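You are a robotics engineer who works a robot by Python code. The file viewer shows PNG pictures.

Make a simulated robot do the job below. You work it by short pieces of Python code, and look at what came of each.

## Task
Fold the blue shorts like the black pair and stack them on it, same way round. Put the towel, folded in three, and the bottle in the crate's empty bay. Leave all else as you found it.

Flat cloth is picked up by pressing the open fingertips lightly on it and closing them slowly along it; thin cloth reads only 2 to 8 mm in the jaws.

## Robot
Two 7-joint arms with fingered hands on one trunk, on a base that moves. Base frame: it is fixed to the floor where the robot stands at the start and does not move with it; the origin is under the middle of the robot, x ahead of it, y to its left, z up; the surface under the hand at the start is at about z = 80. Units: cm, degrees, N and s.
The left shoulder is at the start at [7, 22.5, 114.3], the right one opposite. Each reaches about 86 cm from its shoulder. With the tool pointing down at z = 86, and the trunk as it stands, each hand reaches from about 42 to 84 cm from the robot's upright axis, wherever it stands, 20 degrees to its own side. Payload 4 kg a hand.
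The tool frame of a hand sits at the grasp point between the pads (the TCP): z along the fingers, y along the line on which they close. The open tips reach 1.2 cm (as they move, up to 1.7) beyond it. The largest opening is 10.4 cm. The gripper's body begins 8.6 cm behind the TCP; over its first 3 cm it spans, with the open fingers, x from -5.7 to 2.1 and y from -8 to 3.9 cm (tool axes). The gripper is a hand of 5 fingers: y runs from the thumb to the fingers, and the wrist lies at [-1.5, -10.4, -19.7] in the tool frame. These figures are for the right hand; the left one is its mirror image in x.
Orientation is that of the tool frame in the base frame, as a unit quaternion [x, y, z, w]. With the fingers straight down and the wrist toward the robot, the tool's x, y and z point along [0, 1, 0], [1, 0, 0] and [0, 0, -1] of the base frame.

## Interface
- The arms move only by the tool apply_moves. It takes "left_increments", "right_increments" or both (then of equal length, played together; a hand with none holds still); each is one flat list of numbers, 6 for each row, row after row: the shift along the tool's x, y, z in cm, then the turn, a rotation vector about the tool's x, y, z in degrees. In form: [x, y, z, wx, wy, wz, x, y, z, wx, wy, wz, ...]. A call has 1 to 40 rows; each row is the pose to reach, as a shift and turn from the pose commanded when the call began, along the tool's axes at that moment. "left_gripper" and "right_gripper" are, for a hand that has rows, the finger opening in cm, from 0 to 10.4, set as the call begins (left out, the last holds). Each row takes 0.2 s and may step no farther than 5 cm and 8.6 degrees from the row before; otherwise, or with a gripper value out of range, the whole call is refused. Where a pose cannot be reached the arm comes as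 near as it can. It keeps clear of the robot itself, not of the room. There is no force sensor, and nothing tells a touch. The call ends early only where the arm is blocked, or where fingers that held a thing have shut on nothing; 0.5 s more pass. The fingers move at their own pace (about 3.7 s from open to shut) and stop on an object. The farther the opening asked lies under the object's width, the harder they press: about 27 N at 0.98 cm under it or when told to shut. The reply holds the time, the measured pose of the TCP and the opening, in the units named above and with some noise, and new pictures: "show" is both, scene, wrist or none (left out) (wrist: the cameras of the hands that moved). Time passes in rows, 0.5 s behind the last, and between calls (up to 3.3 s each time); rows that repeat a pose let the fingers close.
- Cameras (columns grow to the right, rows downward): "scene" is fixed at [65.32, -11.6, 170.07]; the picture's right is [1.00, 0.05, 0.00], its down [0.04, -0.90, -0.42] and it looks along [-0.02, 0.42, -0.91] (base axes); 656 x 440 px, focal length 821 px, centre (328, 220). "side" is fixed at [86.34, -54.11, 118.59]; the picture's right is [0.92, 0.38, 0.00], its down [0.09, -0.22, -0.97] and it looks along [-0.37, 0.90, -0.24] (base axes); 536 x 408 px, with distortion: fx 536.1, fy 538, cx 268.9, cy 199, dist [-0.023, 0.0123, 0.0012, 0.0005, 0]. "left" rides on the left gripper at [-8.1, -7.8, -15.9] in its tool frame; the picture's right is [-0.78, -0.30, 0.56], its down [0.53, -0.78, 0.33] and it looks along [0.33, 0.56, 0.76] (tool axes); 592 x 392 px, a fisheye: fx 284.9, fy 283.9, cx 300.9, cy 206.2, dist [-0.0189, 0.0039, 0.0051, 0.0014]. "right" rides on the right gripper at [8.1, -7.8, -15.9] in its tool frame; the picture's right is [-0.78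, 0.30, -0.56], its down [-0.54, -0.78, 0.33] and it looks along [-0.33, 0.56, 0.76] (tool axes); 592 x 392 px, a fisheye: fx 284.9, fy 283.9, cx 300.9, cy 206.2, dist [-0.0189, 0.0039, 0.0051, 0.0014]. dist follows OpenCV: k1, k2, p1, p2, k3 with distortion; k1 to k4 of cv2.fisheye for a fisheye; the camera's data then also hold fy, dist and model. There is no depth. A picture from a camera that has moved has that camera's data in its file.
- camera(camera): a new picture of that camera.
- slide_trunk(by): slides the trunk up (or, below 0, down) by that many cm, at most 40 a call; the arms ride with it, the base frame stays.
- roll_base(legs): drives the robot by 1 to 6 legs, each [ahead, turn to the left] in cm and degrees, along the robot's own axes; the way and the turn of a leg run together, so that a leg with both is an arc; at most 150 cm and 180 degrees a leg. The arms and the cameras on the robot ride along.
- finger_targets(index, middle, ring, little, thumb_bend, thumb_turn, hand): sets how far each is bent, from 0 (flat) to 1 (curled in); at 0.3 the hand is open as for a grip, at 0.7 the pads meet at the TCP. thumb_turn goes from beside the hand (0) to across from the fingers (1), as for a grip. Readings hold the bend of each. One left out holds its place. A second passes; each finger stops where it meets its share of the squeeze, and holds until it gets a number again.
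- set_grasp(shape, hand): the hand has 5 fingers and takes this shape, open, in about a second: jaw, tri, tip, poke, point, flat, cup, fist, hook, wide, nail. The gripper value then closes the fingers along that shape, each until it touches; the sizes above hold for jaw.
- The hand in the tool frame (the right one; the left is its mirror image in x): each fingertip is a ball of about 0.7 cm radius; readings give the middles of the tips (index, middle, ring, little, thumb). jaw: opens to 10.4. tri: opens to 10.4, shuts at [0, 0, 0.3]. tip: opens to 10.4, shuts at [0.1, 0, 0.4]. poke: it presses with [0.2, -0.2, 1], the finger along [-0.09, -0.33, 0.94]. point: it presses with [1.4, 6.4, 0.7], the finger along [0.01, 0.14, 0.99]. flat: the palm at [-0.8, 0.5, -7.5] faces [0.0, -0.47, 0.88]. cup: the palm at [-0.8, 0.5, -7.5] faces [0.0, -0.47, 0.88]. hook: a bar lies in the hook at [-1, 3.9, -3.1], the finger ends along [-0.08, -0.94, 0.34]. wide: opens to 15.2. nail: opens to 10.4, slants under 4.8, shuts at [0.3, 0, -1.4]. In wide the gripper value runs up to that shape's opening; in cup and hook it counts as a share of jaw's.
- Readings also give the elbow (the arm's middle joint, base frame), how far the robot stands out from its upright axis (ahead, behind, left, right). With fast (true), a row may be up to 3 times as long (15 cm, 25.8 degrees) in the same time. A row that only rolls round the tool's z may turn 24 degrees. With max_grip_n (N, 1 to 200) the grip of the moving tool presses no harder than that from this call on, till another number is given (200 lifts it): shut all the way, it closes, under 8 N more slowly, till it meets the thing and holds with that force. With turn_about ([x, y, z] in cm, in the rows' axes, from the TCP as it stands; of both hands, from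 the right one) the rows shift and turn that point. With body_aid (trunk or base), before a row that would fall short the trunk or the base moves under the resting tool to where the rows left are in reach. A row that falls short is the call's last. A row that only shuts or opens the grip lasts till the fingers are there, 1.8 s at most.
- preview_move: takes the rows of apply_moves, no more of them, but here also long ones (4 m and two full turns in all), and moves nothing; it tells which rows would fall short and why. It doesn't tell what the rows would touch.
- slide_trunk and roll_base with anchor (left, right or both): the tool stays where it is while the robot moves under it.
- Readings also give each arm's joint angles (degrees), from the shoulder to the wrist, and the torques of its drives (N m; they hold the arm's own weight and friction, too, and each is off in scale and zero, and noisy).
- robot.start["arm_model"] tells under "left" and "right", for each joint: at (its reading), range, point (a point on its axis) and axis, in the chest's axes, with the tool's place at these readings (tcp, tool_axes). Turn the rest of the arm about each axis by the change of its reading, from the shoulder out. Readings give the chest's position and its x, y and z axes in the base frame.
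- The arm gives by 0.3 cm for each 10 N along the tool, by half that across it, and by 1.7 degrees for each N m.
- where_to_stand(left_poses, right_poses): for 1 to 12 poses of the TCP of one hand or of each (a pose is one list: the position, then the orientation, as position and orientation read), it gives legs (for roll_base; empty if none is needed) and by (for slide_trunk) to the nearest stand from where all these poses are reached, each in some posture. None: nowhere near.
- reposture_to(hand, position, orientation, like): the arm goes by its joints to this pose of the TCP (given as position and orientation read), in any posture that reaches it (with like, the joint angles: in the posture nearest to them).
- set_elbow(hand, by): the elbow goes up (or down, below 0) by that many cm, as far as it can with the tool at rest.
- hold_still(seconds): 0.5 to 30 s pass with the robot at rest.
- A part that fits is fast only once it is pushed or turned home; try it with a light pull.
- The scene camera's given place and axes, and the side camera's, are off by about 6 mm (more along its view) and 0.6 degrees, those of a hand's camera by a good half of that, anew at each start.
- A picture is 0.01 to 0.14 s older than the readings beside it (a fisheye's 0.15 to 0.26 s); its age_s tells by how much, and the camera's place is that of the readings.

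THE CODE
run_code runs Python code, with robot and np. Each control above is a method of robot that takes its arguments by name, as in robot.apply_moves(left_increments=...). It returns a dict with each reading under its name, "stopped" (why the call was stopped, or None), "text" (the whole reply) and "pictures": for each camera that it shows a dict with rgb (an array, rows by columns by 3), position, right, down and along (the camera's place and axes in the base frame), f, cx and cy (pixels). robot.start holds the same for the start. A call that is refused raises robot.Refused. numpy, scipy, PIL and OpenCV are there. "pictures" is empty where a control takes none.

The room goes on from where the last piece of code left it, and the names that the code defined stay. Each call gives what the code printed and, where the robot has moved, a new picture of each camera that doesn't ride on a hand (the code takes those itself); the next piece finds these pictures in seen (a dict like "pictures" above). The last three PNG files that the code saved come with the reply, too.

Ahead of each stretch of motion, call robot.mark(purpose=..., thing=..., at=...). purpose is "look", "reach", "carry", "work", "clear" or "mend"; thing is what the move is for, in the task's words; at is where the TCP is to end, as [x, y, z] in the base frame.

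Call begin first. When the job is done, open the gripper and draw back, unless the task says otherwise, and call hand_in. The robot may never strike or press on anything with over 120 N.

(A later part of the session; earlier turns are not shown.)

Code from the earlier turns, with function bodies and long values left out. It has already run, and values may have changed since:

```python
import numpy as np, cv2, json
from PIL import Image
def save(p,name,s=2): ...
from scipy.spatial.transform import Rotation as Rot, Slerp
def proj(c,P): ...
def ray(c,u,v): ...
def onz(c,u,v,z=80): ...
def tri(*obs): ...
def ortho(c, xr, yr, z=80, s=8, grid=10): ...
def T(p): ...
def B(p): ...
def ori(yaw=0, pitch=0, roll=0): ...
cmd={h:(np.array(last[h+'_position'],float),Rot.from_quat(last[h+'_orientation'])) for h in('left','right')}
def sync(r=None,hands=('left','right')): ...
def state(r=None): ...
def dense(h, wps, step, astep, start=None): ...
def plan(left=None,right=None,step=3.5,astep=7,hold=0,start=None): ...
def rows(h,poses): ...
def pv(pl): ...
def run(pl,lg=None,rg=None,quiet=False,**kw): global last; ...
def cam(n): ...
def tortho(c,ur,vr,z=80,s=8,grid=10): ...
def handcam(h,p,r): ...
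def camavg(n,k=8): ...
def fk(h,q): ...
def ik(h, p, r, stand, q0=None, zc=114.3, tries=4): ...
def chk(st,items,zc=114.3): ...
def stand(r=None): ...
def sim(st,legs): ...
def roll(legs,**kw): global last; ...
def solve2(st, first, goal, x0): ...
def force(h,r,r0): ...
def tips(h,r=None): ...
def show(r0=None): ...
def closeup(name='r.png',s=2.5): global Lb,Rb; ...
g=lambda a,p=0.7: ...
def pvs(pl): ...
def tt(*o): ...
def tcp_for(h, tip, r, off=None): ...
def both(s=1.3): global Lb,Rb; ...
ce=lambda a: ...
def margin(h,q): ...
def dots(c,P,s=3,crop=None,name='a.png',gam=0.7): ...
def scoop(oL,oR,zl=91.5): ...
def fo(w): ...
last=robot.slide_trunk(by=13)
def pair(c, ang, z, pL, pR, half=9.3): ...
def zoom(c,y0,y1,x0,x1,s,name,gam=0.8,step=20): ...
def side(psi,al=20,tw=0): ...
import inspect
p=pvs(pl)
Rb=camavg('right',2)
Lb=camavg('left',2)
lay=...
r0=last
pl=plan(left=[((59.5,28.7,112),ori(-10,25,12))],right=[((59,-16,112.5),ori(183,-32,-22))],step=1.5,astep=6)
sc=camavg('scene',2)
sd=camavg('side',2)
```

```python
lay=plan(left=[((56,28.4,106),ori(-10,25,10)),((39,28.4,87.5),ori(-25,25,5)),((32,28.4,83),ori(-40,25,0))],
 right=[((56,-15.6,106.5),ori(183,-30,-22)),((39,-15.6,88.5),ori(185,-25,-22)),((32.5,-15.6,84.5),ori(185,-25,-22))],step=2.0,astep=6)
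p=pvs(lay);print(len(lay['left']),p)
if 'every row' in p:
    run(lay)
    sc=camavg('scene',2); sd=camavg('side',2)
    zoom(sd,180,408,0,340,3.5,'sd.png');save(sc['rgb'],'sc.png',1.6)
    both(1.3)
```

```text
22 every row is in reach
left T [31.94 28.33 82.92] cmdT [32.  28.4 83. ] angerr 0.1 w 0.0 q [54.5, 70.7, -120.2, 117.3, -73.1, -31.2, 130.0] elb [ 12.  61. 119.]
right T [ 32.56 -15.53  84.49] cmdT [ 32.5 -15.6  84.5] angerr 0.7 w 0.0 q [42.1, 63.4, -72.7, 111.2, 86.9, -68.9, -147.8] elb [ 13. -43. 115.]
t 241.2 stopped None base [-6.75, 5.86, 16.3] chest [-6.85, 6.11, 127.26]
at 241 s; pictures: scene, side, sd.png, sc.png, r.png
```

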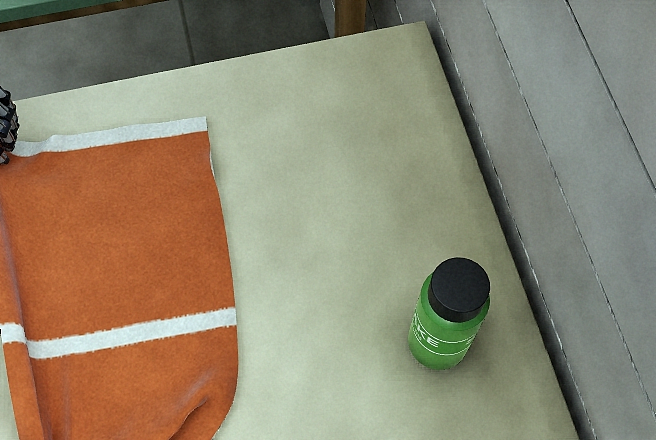

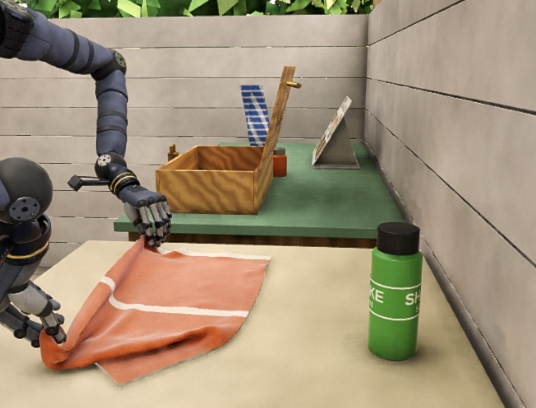

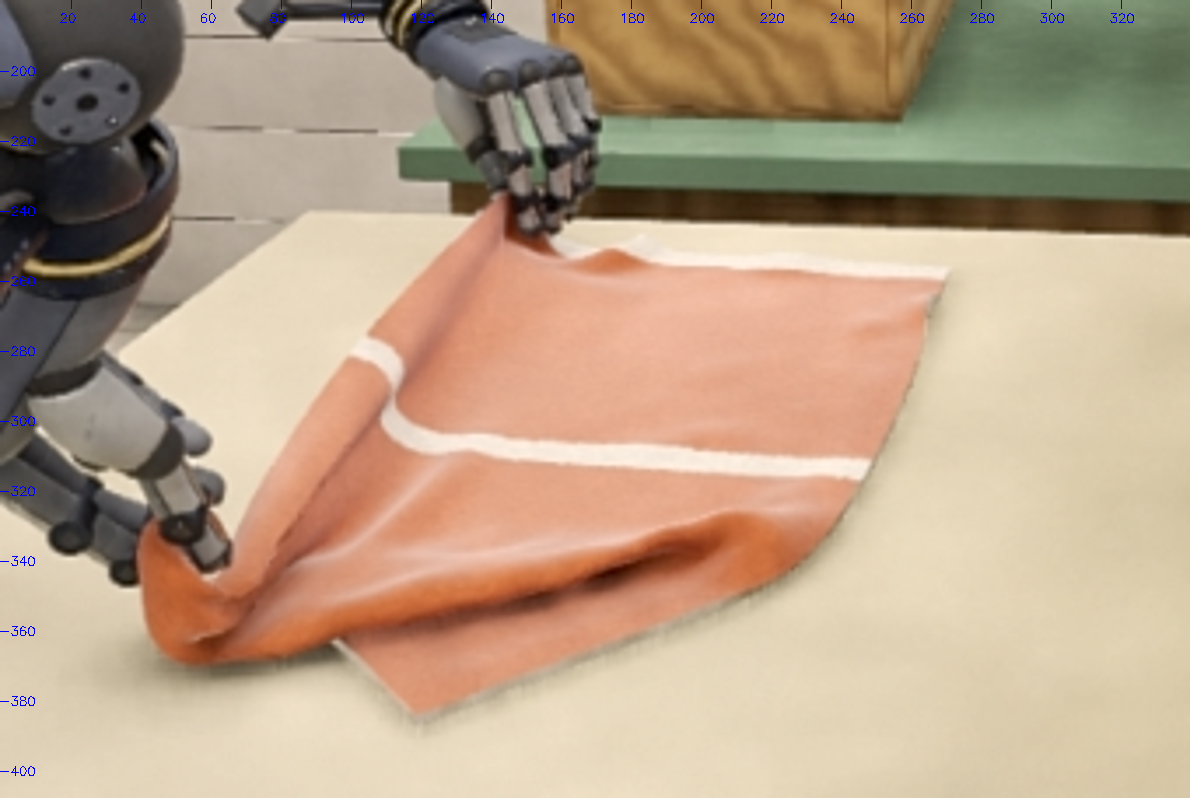

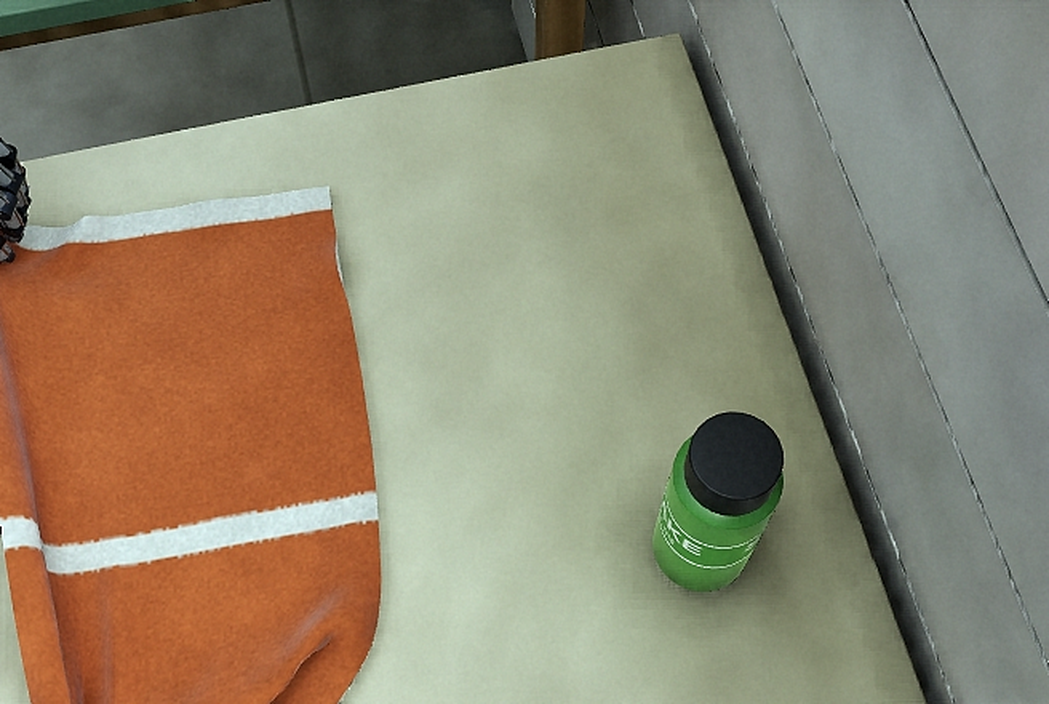

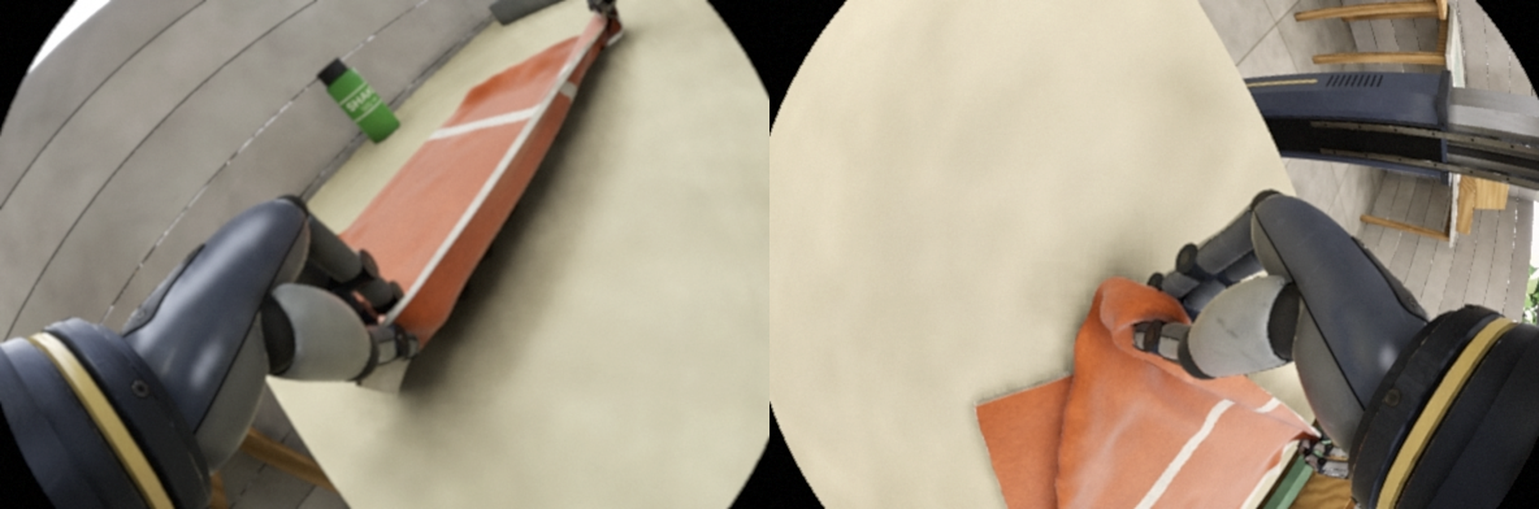

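```python
sc=camavg('scene',4); sd=camavg('side',4)
a=tortho(sc,(20,70),(-28,40),80.4,11,5); b=tortho(sd,(20,70),(-28,40),80.4,11,5)
print(type(a))
Image.fromarray(np.hstack([np.array(a),np.array(b)])).save('o.png')
print('E',T(onz(sc,206,117,80.4)).round(1),'stripe far',T(onz(sc,235.5,317,80.4)).round(1),'D',T(onz(sd,119,384,80.3)).round(1),T(onz(Rb,(977-770)/1.3,405/1.3,80.3)).round(1))
print('E sd',T(onz(sd,270.5,256.5,80.4)).round(1),'stripe sd',T(onz(sd,248,313,80.4)).round(1))
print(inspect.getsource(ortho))
```

```text
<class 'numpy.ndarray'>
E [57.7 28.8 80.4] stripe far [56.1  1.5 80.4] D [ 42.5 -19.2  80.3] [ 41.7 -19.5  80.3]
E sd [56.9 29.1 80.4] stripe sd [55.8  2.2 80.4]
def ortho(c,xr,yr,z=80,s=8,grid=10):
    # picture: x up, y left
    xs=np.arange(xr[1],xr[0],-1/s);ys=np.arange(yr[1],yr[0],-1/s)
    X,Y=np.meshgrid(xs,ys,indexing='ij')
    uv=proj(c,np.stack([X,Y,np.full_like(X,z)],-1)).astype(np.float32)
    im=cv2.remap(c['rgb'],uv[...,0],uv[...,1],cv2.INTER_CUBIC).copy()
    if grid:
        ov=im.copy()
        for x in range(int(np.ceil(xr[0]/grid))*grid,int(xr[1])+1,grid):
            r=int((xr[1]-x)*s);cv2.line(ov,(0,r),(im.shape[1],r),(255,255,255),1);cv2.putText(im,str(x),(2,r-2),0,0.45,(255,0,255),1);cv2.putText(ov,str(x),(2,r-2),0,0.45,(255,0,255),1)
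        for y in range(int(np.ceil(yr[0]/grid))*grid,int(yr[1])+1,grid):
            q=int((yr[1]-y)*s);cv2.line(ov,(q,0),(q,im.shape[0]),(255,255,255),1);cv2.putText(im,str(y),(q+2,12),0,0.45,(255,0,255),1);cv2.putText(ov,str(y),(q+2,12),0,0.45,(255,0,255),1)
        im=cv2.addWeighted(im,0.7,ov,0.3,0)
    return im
at 241 s; pictures: o.png
```

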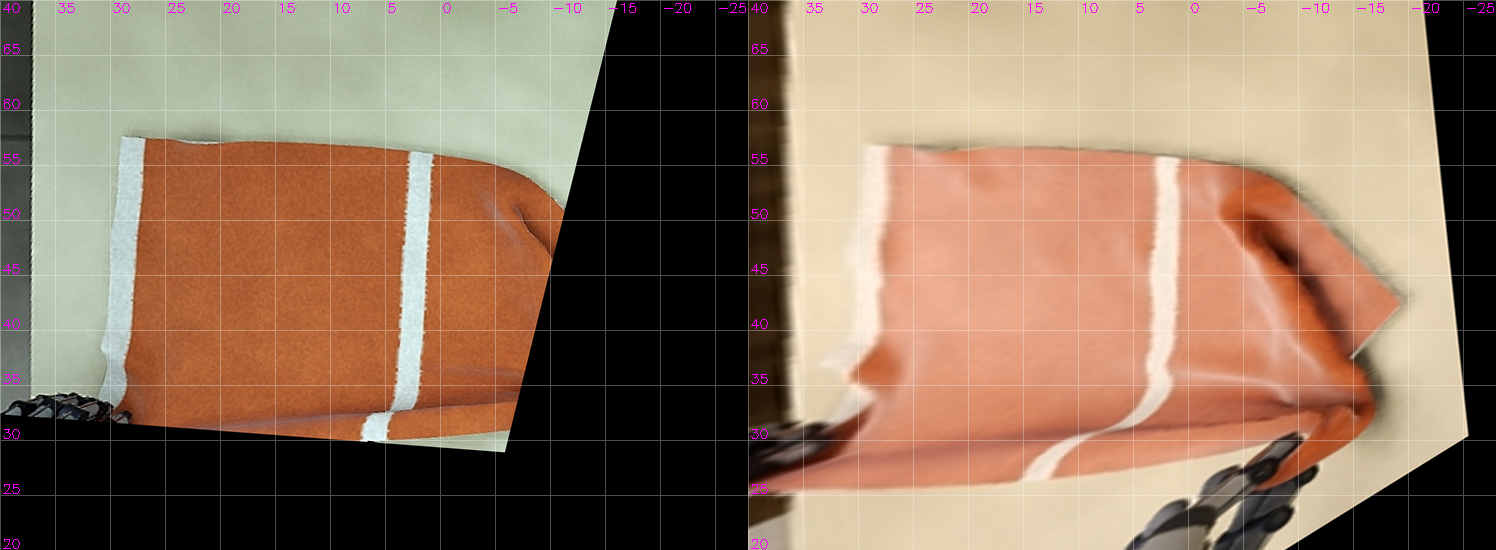

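```python
st=stand();print(st)
qr=[70,40,-60,60,100,-70,-60]; ql=[60,50,-100,100,-60,-40,130]
for s,zc in (((-4.8,7.5,0),127.3),((-4.8,7.5,0),114.3),((-4.8,7.5,0),108),((-4.8,7.5,12),127.3),((-4.8,7.5,12),120),((-4.8,7.5,20),127.3),((-2,7.5,0),114.3),((-2,7.5,0),120)):
    print(s,zc)
    for nm,h,p,R,q0 in (('E','right',(55,27.3,81.2),ori(90,-3),qr),('F','left',(31,28.4,82.5),ori(-50,20),ql),('hangR','right',(56,-12,134),ori(80,40),qr),('hangL','left',(31,-12,134),ori(-90,35,10),ql),('endL','left',(31,5,83),ori(-90,-30,10),ql),('endR','right',(56,5,83),ori(90,30),qr),('D','left',(56,-13,81.2),ori(-90,-3),[70,40,-60,60,-100,70,60])):
        print('   ',nm,*ik(h,p,R,s,q0=q0,zc=zc,tries=2))
```

```text
[-4.78136919  7.55252333 -0.4       ]
(-4.8, 7.5, 0) 127.3
    E 3.92 [64.0, -21.0, -90.0, 16.0, 107.0, -47.0, -68.0] [29.0, -1.0, 114.0]
    F 0.0 [54.0, 73.0, -115.0, 116.0, -83.0, -16.0, 136.0] [11.0, 61.0, 120.0]
    hangR 0.0 [80.0, 38.0, -33.0, 63.0, 122.0, -85.0, -49.0] [29.0, -34.0, 124.0]
    hangL 0.0 [131.0, 18.0, -101.0, 110.0, -40.0, 8.0, 158.0] [26.0, 38.0, 148.0]
    endL 0.0 [73.0, 8.0, -114.0, 103.0, 54.0, -65.0, 17.0] [33.0, 33.0, 117.0]
    endR 0.01 [58.0, 2.0, -57.0, 7.0, 126.0, -75.0, -115.0] [31.0, -14.0, 111.0]
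    D 4.87 [64.0, -21.0, -90.0, 16.0, -73.0, 46.0, 112.0] [29.0, 16.0, 114.0]
(-4.8, 7.5, 0) 114.3
    E 0.87 [77.0, -21.0, -90.0, 20.0, 110.0, -58.0, -59.0] [31.0, -1.0, 107.0]
    F 0.0 [-33.0, 78.0, -2.0, 135.0, -114.0, 17.0, 169.0] [0.0, 62.0, 107.0]
    hangR 0.0 [103.0, 30.0, -39.0, 41.0, 121.0, -93.0, -46.0] [30.0, -30.0, 122.0]
    hangL 0.0 [135.0, 17.0, -88.0, 93.0, -36.0, 29.0, 160.0] [25.0, 38.0, 137.0]
    endL 0.0 [102.0, 4.0, -117.0, 114.0, 76.0, -58.0, 23.0] [35.0, 31.0, 120.0]
    endR 0.0 [55.0, 21.0, -53.0, 55.0, 116.0, -67.0, -82.0] [29.0, -25.0, 97.0]
    D 1.84 [77.0, -21.0, -90.0, 20.0, -70.0, 57.0, 121.0] [31.0, 16.0, 107.0]
(-4.8, 7.5, 0) 108
    E 0.14 [83.0, -21.0, -90.0, 21.0, 113.0, -63.0, -56.0] [32.0, -1.0, 104.0]
    F 0.0 [-29.0, 58.0, 17.0, 141.0, 77.0, -47.0, -20.0] [-4.0, 58.0, 92.0]
    hangR 0.35 [121.0, 18.0, -41.0, 7.0, 116.0, -102.0, -56.0] [29.0, -24.0, 126.0]
    hangL 0.0 [142.0, 14.0, -90.0, 81.0, -23.0, 37.0, 152.0] [22.0, 36.0, 134.0]
    endL 0.0 [132.0, -7.0, -130.0, 117.0, 105.0, -33.0, 16.0] [27.0, 24.0, 129.0]
    endR 0.0 [59.0, 23.0, -52.0, 62.0, 115.0, -68.0, -73.0] [29.0, -27.0, 93.0]
    D 1.11 [83.0, -21.0, -90.0, 21.0, -67.0, 62.0, 124.0] [32.0, 16.0, 104.0]
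(-4.8, 7.5, 12) 127.3
    E 0.0 [63.0, -13.0, -69.0, 11.0, 92.0, -52.0, -70.0] [33.0, 2.0, 113.0]
    F 0.0 [55.0, 60.0, -107.0, 110.0, -73.0, -4.0, 126.0] [6.0, 61.0, 116.0]
    hangR 0.0 [72.0, 59.0, -28.0, 75.0, 128.0, -81.0, -46.0] [30.0, -36.0, 123.0]
    hangL 0.0 [121.0, 6.0, -89.0, 101.0, -44.0, 17.0, 153.0] [25.0, 38.0, 144.0]
    endL 0.0 [82.0, -10.0, -124.0, 94.0, 65.0, -54.0, 14.0] [30.0, 31.0, 122.0]
    endR 0.0 [41.0, 28.0, -47.0, 47.0, 122.0, -64.0, -100.0] [30.0, -23.0, 106.0]
    D 9.95 [61.0, -21.0, -90.0, 33.0, -84.0, 43.0, 120.0] [26.0, 23.0, 113.0]
(-4.8, 7.5, 12) 120
    E 0.0 [67.0, 0.0, -78.0, 40.0, 91.0, -55.0, -48.0] [36.0, -5.0, 108.0]
    F 0.0 [84.0, 62.0, -132.0, 121.0, -54.0, -9.0, 118.0] [8.0, 62.0, 117.0]
    hangR 0.0 [86.0, 53.0, -30.0, 66.0, 124.0, -88.0, -40.0] [32.0, -34.0, 120.0]
    hangL 0.0 [124.0, 5.0, -82.0, 92.0, -40.0, 27.0, 154.0] [24.0, 38.0, 139.0]
    endL 0.0 [93.0, -9.0, -120.0, 101.0, 74.0, -55.0, 15.0] [30.0, 31.0, 121.0]
    endR 0.0 [42.0, 35.0, -45.0, 63.0, 119.0, -62.0, -86.0] [30.0, -26.0, 100.0]
    D 8.29 [69.0, -21.0, -90.0, 36.0, -80.0, 47.0, 125.0] [28.0, 23.0, 109.0]
(-4.8, 7.5, 20) 127.3
    E 0.0 [58.0, 9.0, -72.0, 43.0, 86.0, -50.0, -50.0] [37.0, -5.0, 110.0]
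    F 0.0 [59.0, 50.0, -108.0, 105.0, -67.0, 1.0, 121.0] [4.0, 60.0, 115.0]
    hangR 0.0 [65.0, 76.0, -29.0, 80.0, 139.0, -77.0, -49.0] [29.0, -38.0, 125.0]
    hangL 0.0 [116.0, -3.0, -84.0, 94.0, -43.0, 22.0, 148.0] [23.0, 38.0, 142.0]
    endL 0.0 [56.0, -8.0, -99.0, 88.0, -133.0, 77.0, 170.0] [21.0, 34.0, 109.0]
    endR 0.0 [33.0, 41.0, -45.0, 58.0, 130.0, -59.0, -100.0] [31.0, -25.0, 106.0]
    D 13.75 [59.0, -21.0, -90.0, 42.0, -90.0, 41.0, 122.0] [23.0, 27.0, 112.0]
(-2, 7.5, 0) 114.3
    E 0.0 [72.0, -16.0, -77.0, 33.0, 91.0, -61.0, -49.0] [35.0, -4.0, 105.0]
    F 0.0 [34.0, 92.0, -79.0, 138.0, -6.0, -6.0, 63.0] [6.0, 63.0, 114.0]
    hangR 0.0 [98.0, 34.0, -35.0, 53.0, 121.0, -91.0, -40.0] [33.0, -32.0, 120.0]
    hangL 0.0 [139.0, 18.0, -89.0, 97.0, -35.0, 26.0, 163.0] [26.0, 38.0, 138.0]
    endL 0.0 [96.0, 6.0, -112.0, 119.0, 72.0, -66.0, 27.0] [38.0, 31.0, 117.0]
    endR 0.0 [51.0, 25.0, -52.0, 65.0, 115.0, -64.0, -78.0] [30.0, -27.0, 96.0]
    D 0.07 [76.0, -21.0, -90.0, 22.0, -71.0, 58.0, 124.0] [34.0, 16.0, 107.0]
(-2, 7.5, 0) 120
    E 0.18 [70.0, -21.0, -90.0, 21.0, 106.0, -54.0, -60.0] [33.0, -1.0, 110.0]
    F 0.0 [58.0, 85.0, -112.0, 131.0, -58.0, -10.0, 111.0] [9.0, 63.0, 117.0]
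    hangR 0.0 [88.0, 38.0, -33.0, 63.0, 122.0, -87.0, -41.0] [32.0, -34.0, 121.0]
    hangL 0.0 [137.0, 19.0, -94.0, 106.0, -41.0, 17.0, 166.0] [27.0, 39.0, 143.0]
    endL 0.0 [89.0, 4.0, -118.0, 115.0, 63.0, -64.0, 29.0] [38.0, 31.0, 119.0]
    endR 0.0 [48.0, 21.0, -53.0, 57.0, 116.0, -64.0, -87.0] [29.0, -26.0, 100.0]
    D 1.13 [70.0, -21.0, -90.0, 21.0, -73.0, 53.0, 120.0] [33.0, 16.0, 110.0]
at 241 s; pictures: none, as the robot has not moved
```

```python
def emul(w,turn=0,dz=0,du=0,dv=0):
    st=stand();c=np.array([st[0],st[1],0]);Q=Rot.from_euler('z',-turn,degrees=True)
    return [(Q.apply(np.array(p,float)-c-[du,dv,0])+c-[0,0,dz],Q*R) for p,R in w]
def pvl(**kw):
    pl=plan(step=4.5,astep=8,**kw);n=len(next(iter(pl.values())))
    return str(n)+' '+pvs(pl)
WL=[((31,28.4,82.5),ori(-45,20)),((31,26,105),ori(-80,25,15)),((31,27,134),ori(-90,35,20)),((31,24,127),ori(-90,35,20)),((31,-4,99),ori(-90,30,20)),((31,0,92),ori(-90,30,20)),((31,9,83),ori(-90,30,20))]
WR=[((36,-12,95),ori(150,-10,-10)),((54,22,90),ori(65,0)),((55.2,25.5,81.2),ori(62,-3)),((55,25,105),ori(65,20)),((55,27,134),ori(70,45,10)),((55,24,127),ori(70,40,10)),((55,-4,99),ori(80,10,10)),((55,0,92),ori(80,0,10)),((55,9,83),ori(80,0,10))]
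for kw in (dict(dz=-13),dict(dz=-7),dict(turn=12),dict(turn=12,dz=-7),dict(turn=18)):
    print(kw)
    print('  L',pvl(left=emul(WL,**kw)))
    print('  R',pvl(right=emul(WR[:5],**kw)))
    print('  R',pvl(right=emul(WR[2:3]+WR[4:],**kw)))
```

```text
{'dz': -13}
  L 32 every row is in reach
  R 33 every row is in reach
  R 44 every row is in reach
{'dz': -7}
  L 31 every row is in reach
  R 32 every row is in reach
  R 44 every row is in reach
{'turn': 12}
  L 32 every row is in reach
  R 33 every row is in reach
  R 45 every row is in reach
{'turn': 12, 'dz': -7}
  L 32 every row is in reach
  R 33 every row is in reach
  R 45 every row is in reach
{'turn': 18}
  L 32 every row is in reach
  R 34 every row is in reach
  R 46 every row is in reach
at 241 s; pictures: scene, side
```

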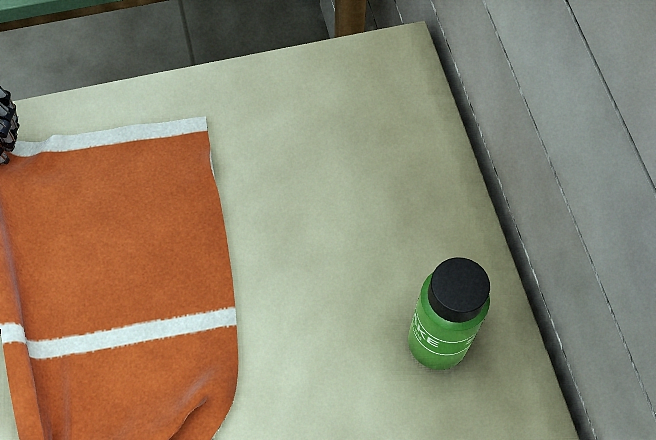

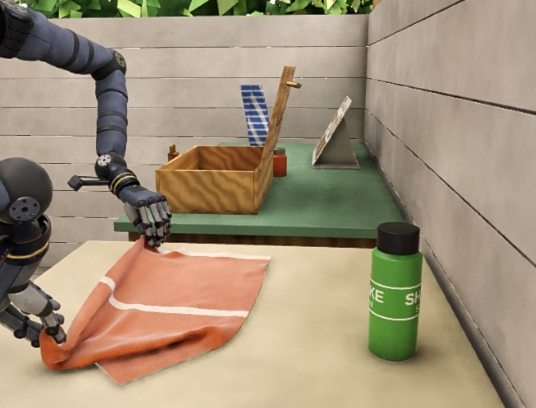

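```python
robot.mark(purpose='clear',thing='towel, doubled corner',at=B((30,-18,92)).tolist())
pl=plan(left=[((31.2,28.4,82.7),ori(-40,25,0))],right=[((31,-15.6,83.6),ori(185,-22,-20))],step=0.3,astep=6,hold=2)
run(pl,rg=5,quiet=True)
pl=plan(right=[((29,-17.5,90),ori(180,-18,-16)),((38,-8,97),ori(135,-8,-8))],step=3,astep=8)
print(pvs(pl))
run(pl,rg=5.2)
sd=camavg('side',2);zoom(sd,180,408,0,340,3.5,'sd.png')
```

```text
every row is in reach
left T [31.22 28.38 82.72] cmdT [31.2 28.4 82.7] angerr 0.2 w 0.0 q [53.6, 71.1, -120.4, 117.7, -73.9, -31.9, 130.1] elb [ 12.  61. 119.]
right T [38.01 -8.02 97.02] cmdT [38. -8. 97.] angerr 0.3 w 5.18 q [59.3, 48.1, -66.9, 106.8, 98.7, -83.5, -84.3] elb [ 22. -38. 116.]
t 245.3 stopped None base [-6.75, 5.86, 16.3] chest [-6.81, 6.11, 127.21]
at 245 s; pictures: scene, side, sd.png
```

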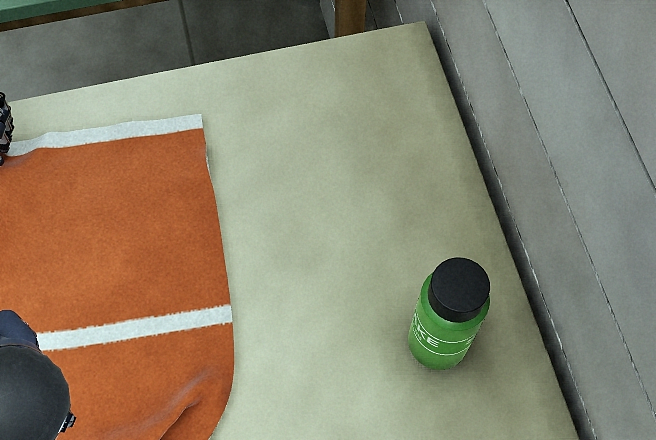

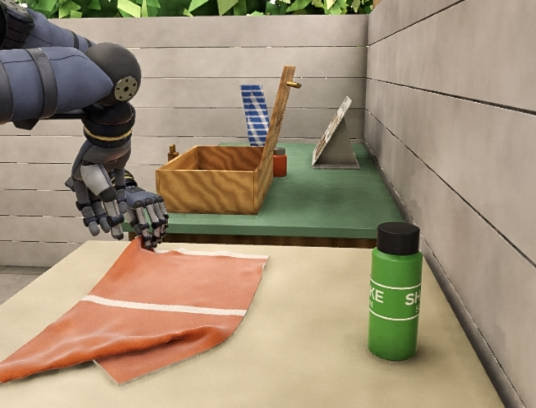

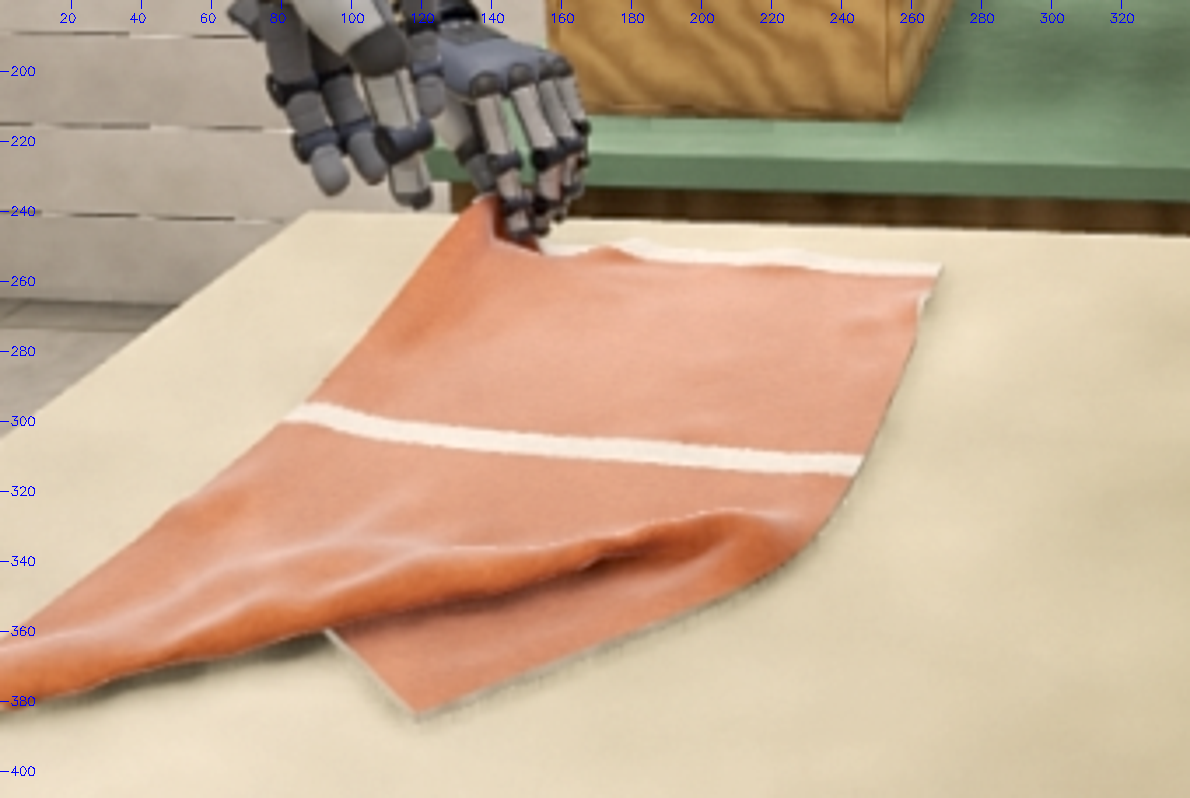

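```python
robot.mark(purpose='reach',thing='towel, far white corner',at=B((55,25.7,81.2)).tolist())
l0=cmd['left']
roll([[0,14]],anchor='left')
print(T(last['left_position']).round(2))
pl=plan(right=[((52,19,92),ori(72,0)),((54.4,25.6,86),ori(65,-3))],step=3.5,astep=8)
print(pvs(pl))
run(pl,rg=5.4)
sc=camavg('scene',2);Rb=camavg('right',3)
zoom(Rb,130,392,120,420,3.5,'r.png');show()
```

```text
left T [31.2  28.35 82.63] cmdT [31.2  28.35 82.63] angerr 0.0 w 0.0 q [60.6, 56.3, -119.6, 112.1, -65.7, -22.0, 124.3] elb [  7.  61. 117.]
right T [40.53  2.71 96.98] cmdT [40.53  2.71 96.98] angerr 0.0 w 5.18 q [59.0, 48.3, -66.7, 107.0, 98.5, -83.4, -84.1] elb [ 33. -30. 116.]
t 248.2 stopped None base [-6.4, 6.44, 30.4] chest [-6.79, 6.12, 127.23]
stand [-4.3  8.  13.7]
[31.2  28.35 82.63]
every row is in reach
left T [31.23 28.4  82.64] cmdT [31.2  28.35 82.63] angerr 0.2 w 0.0 q [60.7, 56.3, -119.6, 112.2, -65.6, -22.0, 124.2] elb [  7.  61. 117.]
right T [54.37 25.66 86.02] cmdT [54.4 25.6 86. ] angerr 0.2 w 5.32 q [56.9, 10.2, -69.9, 61.9, 58.4, -51.6, -5.4] elb [ 35. -10. 110.]
t 251.3 stopped None base [-6.4, 6.44, 30.3] chest [-6.82, 6.21, 127.19]
left tips [[31.69, 27.23, 82.49], [32.38, 29.23, 82.26], [33.05, 30.5, 82.63], [33.7, 31.92, 83.84], [30.97, 28.59, 82.04]] bend [0.65, 0.7, 0.72, 0.72, 0.7, 1.0] F 
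right tips [[55.2, 28.98, 85.42], [56.83, 28.28, 85.4], [58.24, 27.63, 85.92], [59.79, 27.15, 87.07], [52.91, 22.49, 85.88]] bend [0.49, 0.49, 0.5, 0.49, 0.5, 1.0] F
at 251 s; pictures: scene, side, r.png
```

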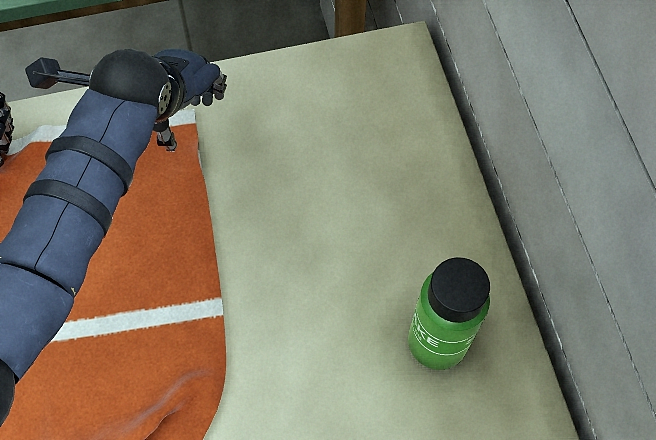

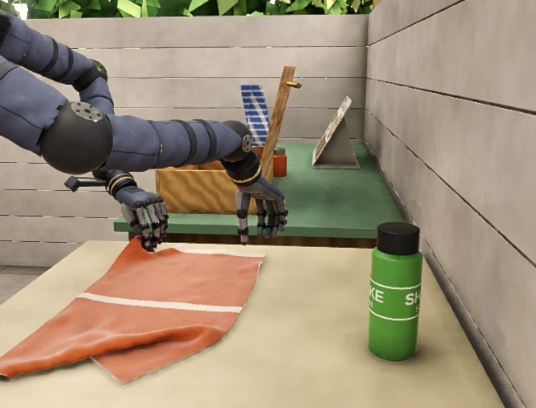

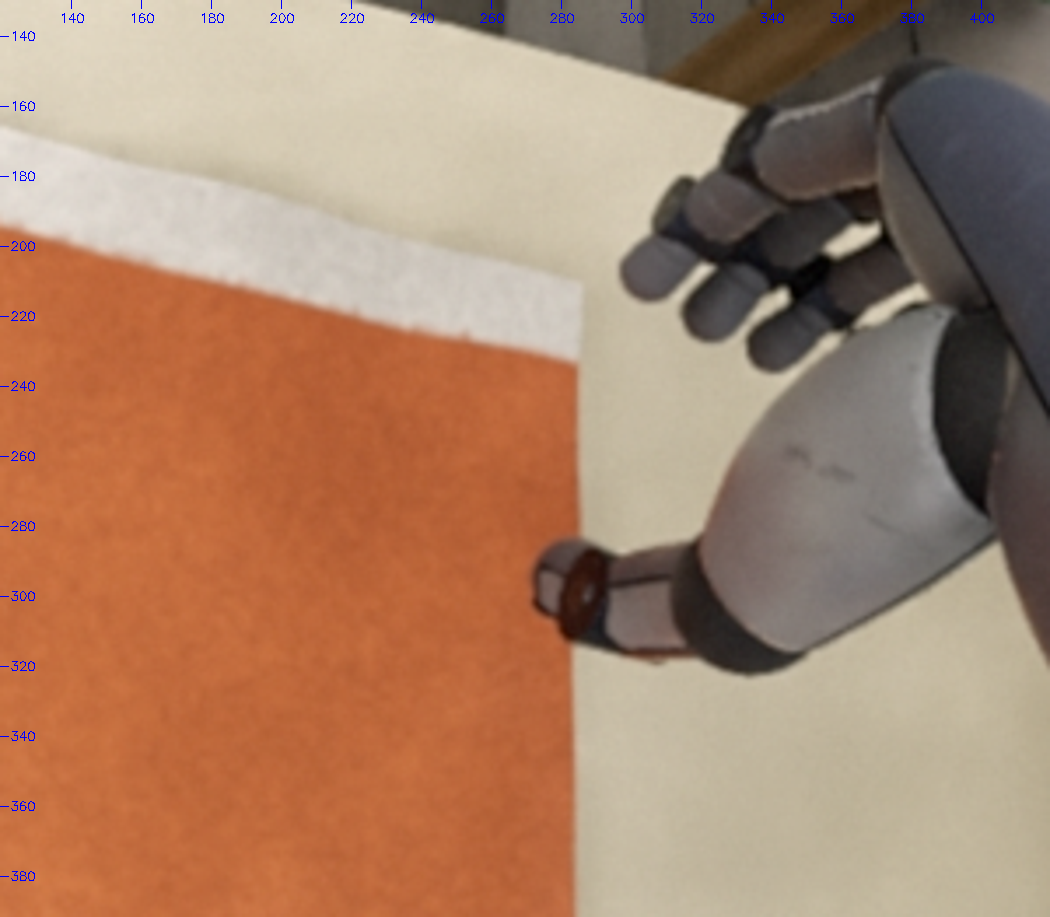

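```python
for p in ((286,210.5),(284.5,233),(284,380),(240,199),(180,181)):
    print(p,T(onz(Rb,*p,80.4)).round(2))
sc=camavg('scene',3);sd=camavg('side',3)
zoom(sc,80,200,130,260,6,'sc.png')
print(T(onz(sd,265.5,255.5,80.4)).round(1),tt((Rb,286,210.5),(sd,265.5,255.5)))
Rb2=camavg('right',2);zoom(Rb2,130,392,120,420,3.5,'r.png')
```

```text
(286, 210.5) [56.74 30.96 80.4 ]
(284.5, 233) [56.54 28.78 80.4 ]
(284, 380) [56.08 15.44 80.4 ]
(240, 199) [52.13 31.31 80.4 ]
(180, 181) [46.71 31.96 80.4 ]
[55.8 29.6 80.4] (array([56.1, 30.7, 80.4]), [0.58, 0.58])
at 251 s; pictures: sc.png, r.png
```

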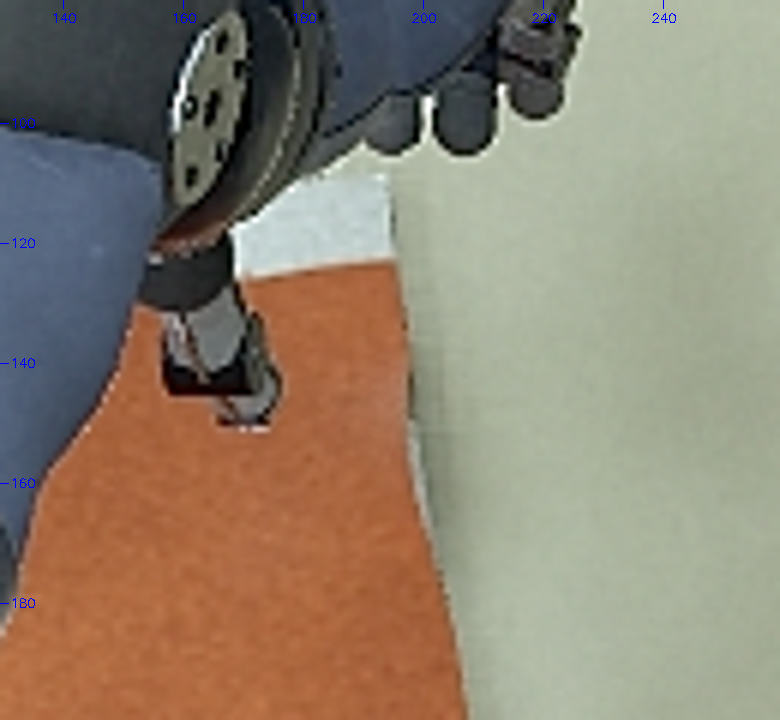

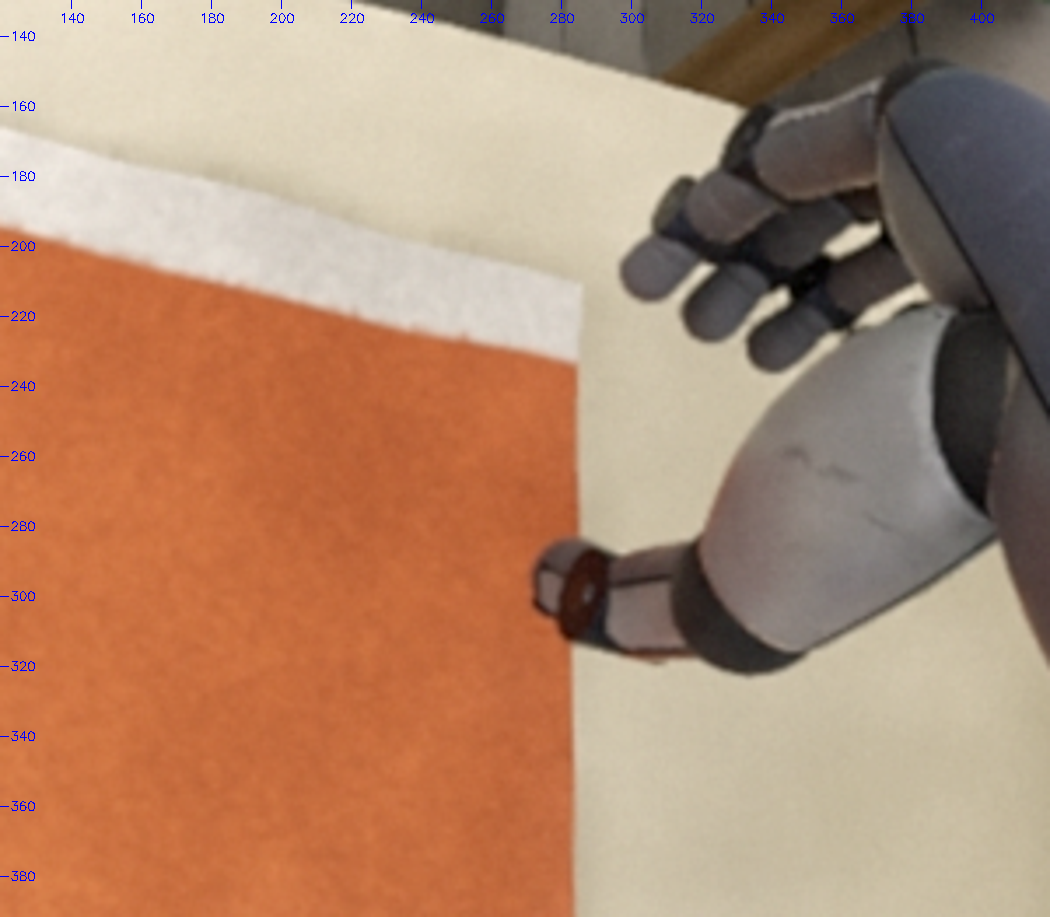

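```python
print(T(onz(sc,194,108.5,80.4)).round(2))
yw=65;dy=np.array([np.cos(np.radians(yw)),np.sin(np.radians(yw)),0])
P=np.array([54.55,29.3,81.2]);R=ori(yw,-1.5)
r0=last
pl=plan(right=[(P+[0,0,1.6],R),(P,R)],step=1.6,astep=6)
print(pvs(pl))
run(pl,rg=5.4,quiet=True);show(r0)
Rb=camavg('right',2);a=g(Rb['rgb'],0.8)[130:392,150:420]
pl=plan(right=[(P-dy*2.6+[0,0,-0.08],R)],step=0.27,astep=6,hold=1)
run(pl,rg=0,max_grip_n=20);show(r0)
Rb=camavg('right',2);b=g(Rb['rgb'],0.8)[130:392,150:420]
save(np.hstack([a,b]),'r.png',2.7)
sd=camavg('side',2);zoom(sd,200,300,200,320,7,'sd.png')
```

```text
[56.42 30.42 80.4 ]
every row is in reach
left tips [[31.65, 27.16, 82.53], [32.34, 29.16, 82.31], [33.0, 30.43, 82.67], [33.66, 31.84, 83.89], [30.89, 28.63, 82.1]] bend [0.65, 0.7, 0.72, 0.72, 0.7, 1.0] F [-1.2  1.8  2.7]
right tips [[55.36, 32.64, 80.76], [56.99, 31.94, 80.75], [58.4, 31.27, 81.26], [59.93, 30.75, 82.42], [53.04, 26.15, 81.03]] bend [0.49, 0.49, 0.5, 0.49, 0.5, 1.0] F [-2.4 -4.1  5.2]
left T [31.16 28.34 82.68] cmdT [31.2  28.35 82.63] angerr 0.2 w 0.0 q [60.5, 56.3, -119.5, 112.0, -65.8, -22.0, 124.3] elb [  7.  61. 117.]
right T [53.39 27.07 81.35] cmdT [53.45 26.94 81.12] angerr 0.2 w 0.0 q [53.4, 6.6, -71.4, 55.0, 57.5, -44.1, -7.7] elb [ 34.  -8. 108.]
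t 255.4 stopped None base [-6.4, 6.44, 30.3] chest [-6.89, 6.09, 127.25]
left tips [[31.62, 27.17, 82.53], [32.31, 29.17, 82.31], [32.97, 30.44, 82.68], [33.62, 31.86, 83.89], [30.86, 28.64, 82.1]] bend [0.65, 0.7, 0.72, 0.72, 0.7, 1.0] F [-0.7  0.3  0.9]
right tips [[53.22, 27.48, 80.92], [54.4, 26.77, 80.96], [55.75, 25.87, 81.27], [57.39, 25.44, 82.53], [53.01, 26.01, 81.09]] bend [0.7, 0.71, 0.72, 0.72, 0.68, 1.0] F [-1.  -0.7  5.7]
at 255 s; pictures: scene, side, r.png, sd.png
```

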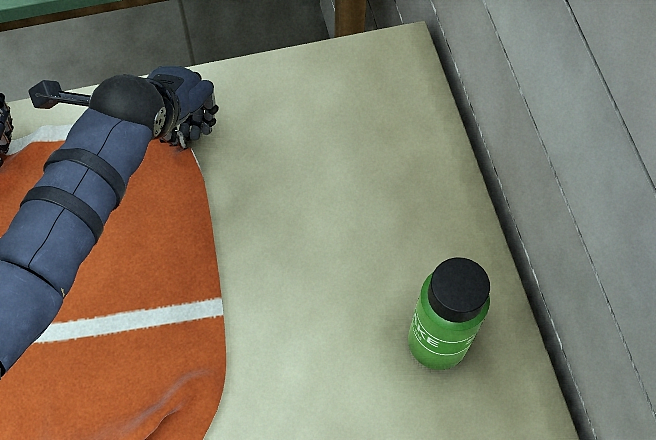

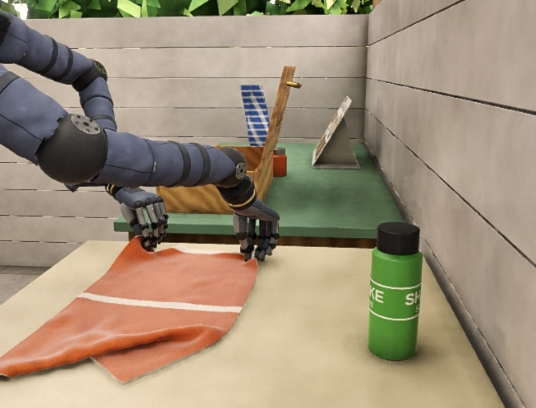

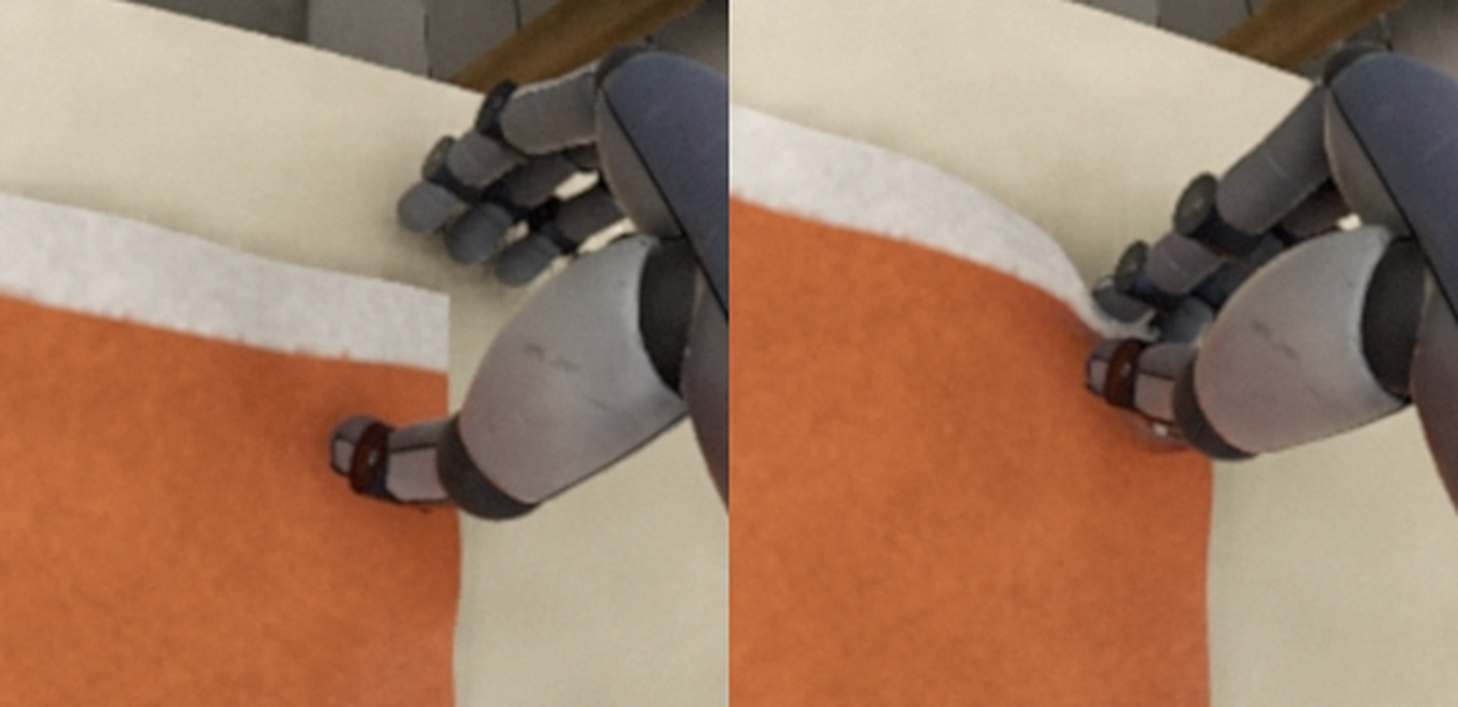

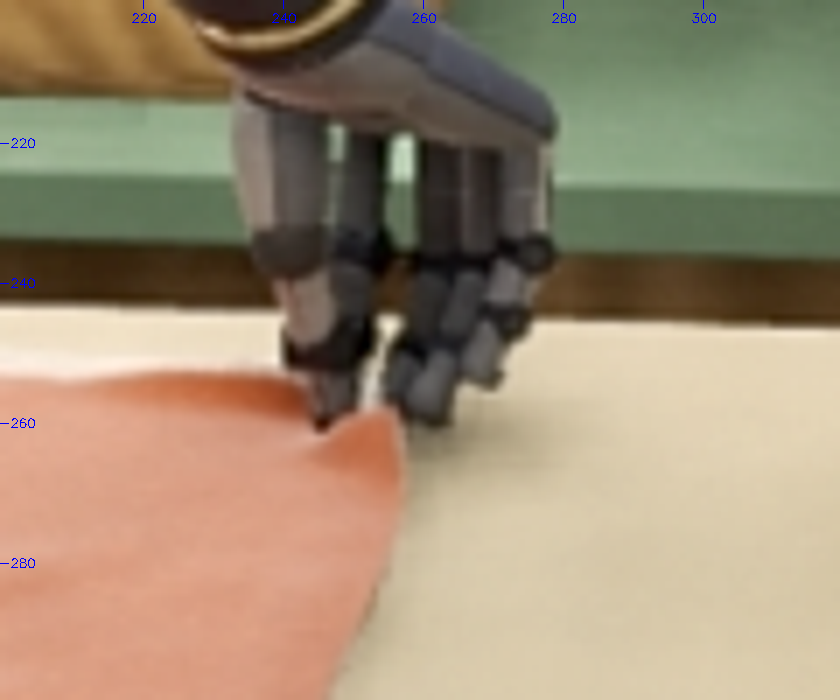

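```python
robot.mark(purpose='mend',thing='towel, hang it by its short edge so the pleat falls out',at=B((55,29,135)).tolist())
r0=last
pl=plan(left=[((31.2,28,86),ori(-48,25,3)),((31,27,100),ori(-78,25,15))],right=[((53.8,26.9,85),ori(67,0)),((54.6,26.5,100),ori(75,15,10))],step=2.5,astep=6)
print(pvs(pl))
run(pl);show(r0)
closeup('r.png',2.5)
```

```text
every row is in reach
left T [ 30.99  26.95 100.  ] cmdT [ 31.  27. 100.] angerr 0.3 w 0.0 q [51.9, 67.0, -73.9, 122.8, -60.9, 32.8, 102.2] elb [  1.  63. 119.]
right T [54.61 26.42 99.97] cmdT [ 54.6  26.5 100. ] angerr 0.2 w 0.0 q [58.9, 17.8, -57.0, 72.4, 80.9, -53.1, -20.4] elb [ 36. -14. 112.]
t 258.0 stopped None base [-6.4, 6.44, 30.3] chest [-6.8, 6.11, 127.26]
left tips [[30.68, 25.76, 99.7], [32.41, 26.81, 99.95], [33.62, 27.44, 100.72], [34.65, 28.07, 102.29], [31.12, 27.36, 99.43]] bend [0.65, 0.71, 0.72, 0.72, 0.7, 1.0] F [ 0.5 -4.6 -2.5]
right tips [[54.17, 26.91, 99.75], [55.6, 26.42, 99.47], [57.09, 25.68, 99.4], [58.87, 25.13, 100.38], [54.27, 25.48, 99.43]] bend [0.69, 0.71, 0.72, 0.72, 0.68, 1.0] F [ 0.4  1.  -6. ]
at 258 s; pictures: scene, side, r.png
```

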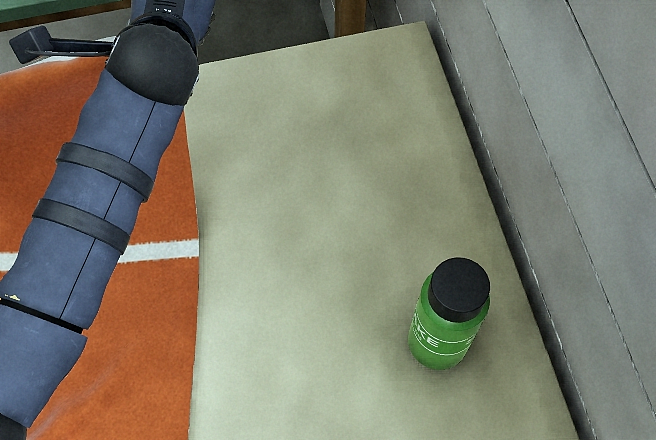

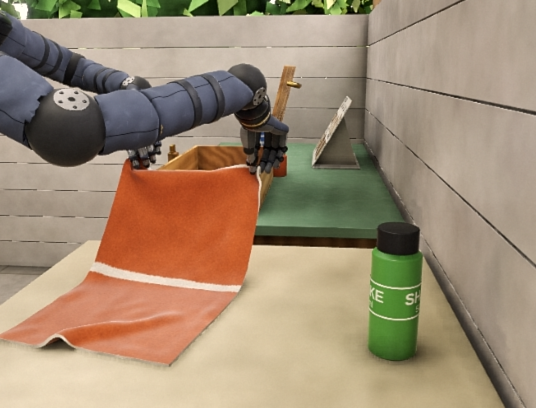

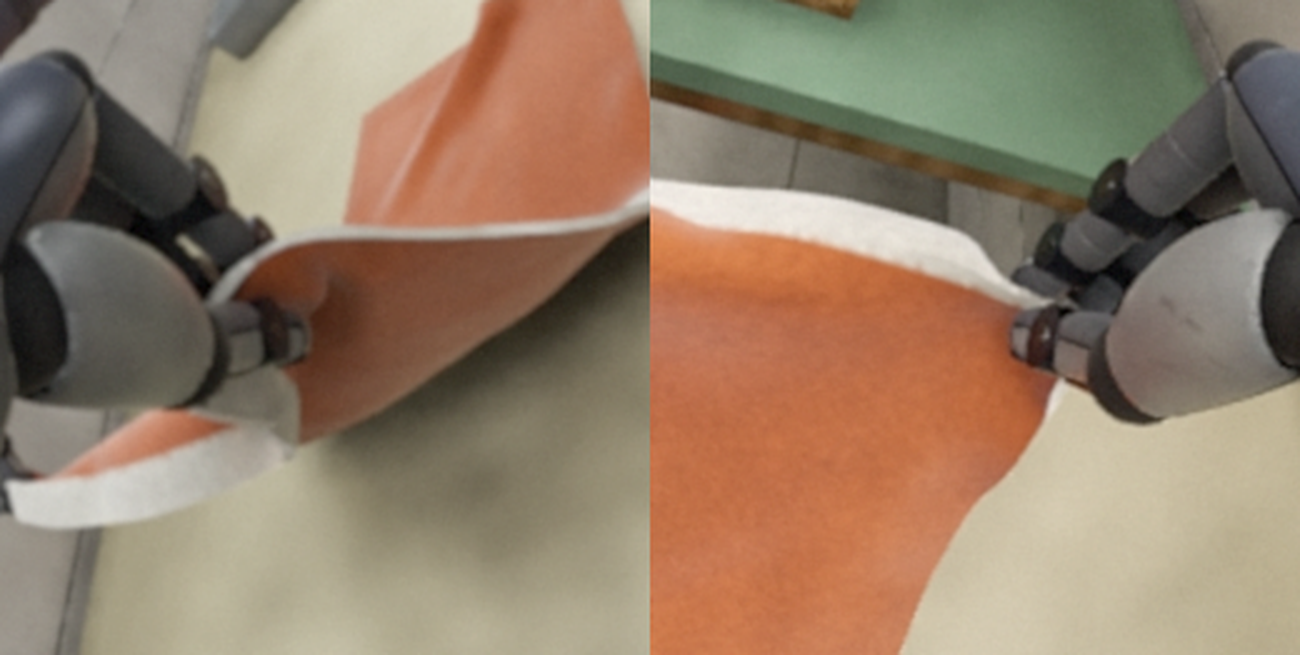

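```python
sc=camavg('scene',3); sd=camavg('side',3);Lb=camavg('left',3);Rb=camavg('right',3)
a=tortho(sd,(10,65),(-22,35),80.4,10,5); b=tortho(Lb,(10,65),(-22,35),80.4,10,5)
Image.fromarray(np.hstack([a,b])).save('o.png')
save(np.hstack([g(Lb['rgb'],0.85),g(Rb['rgb'],0.85)]),'r.png',1.3)
zoom(sd,130,408,0,340,3.5,'sd.png')
```

```text
at 259 s; pictures: o.png, r.png, sd.png
```

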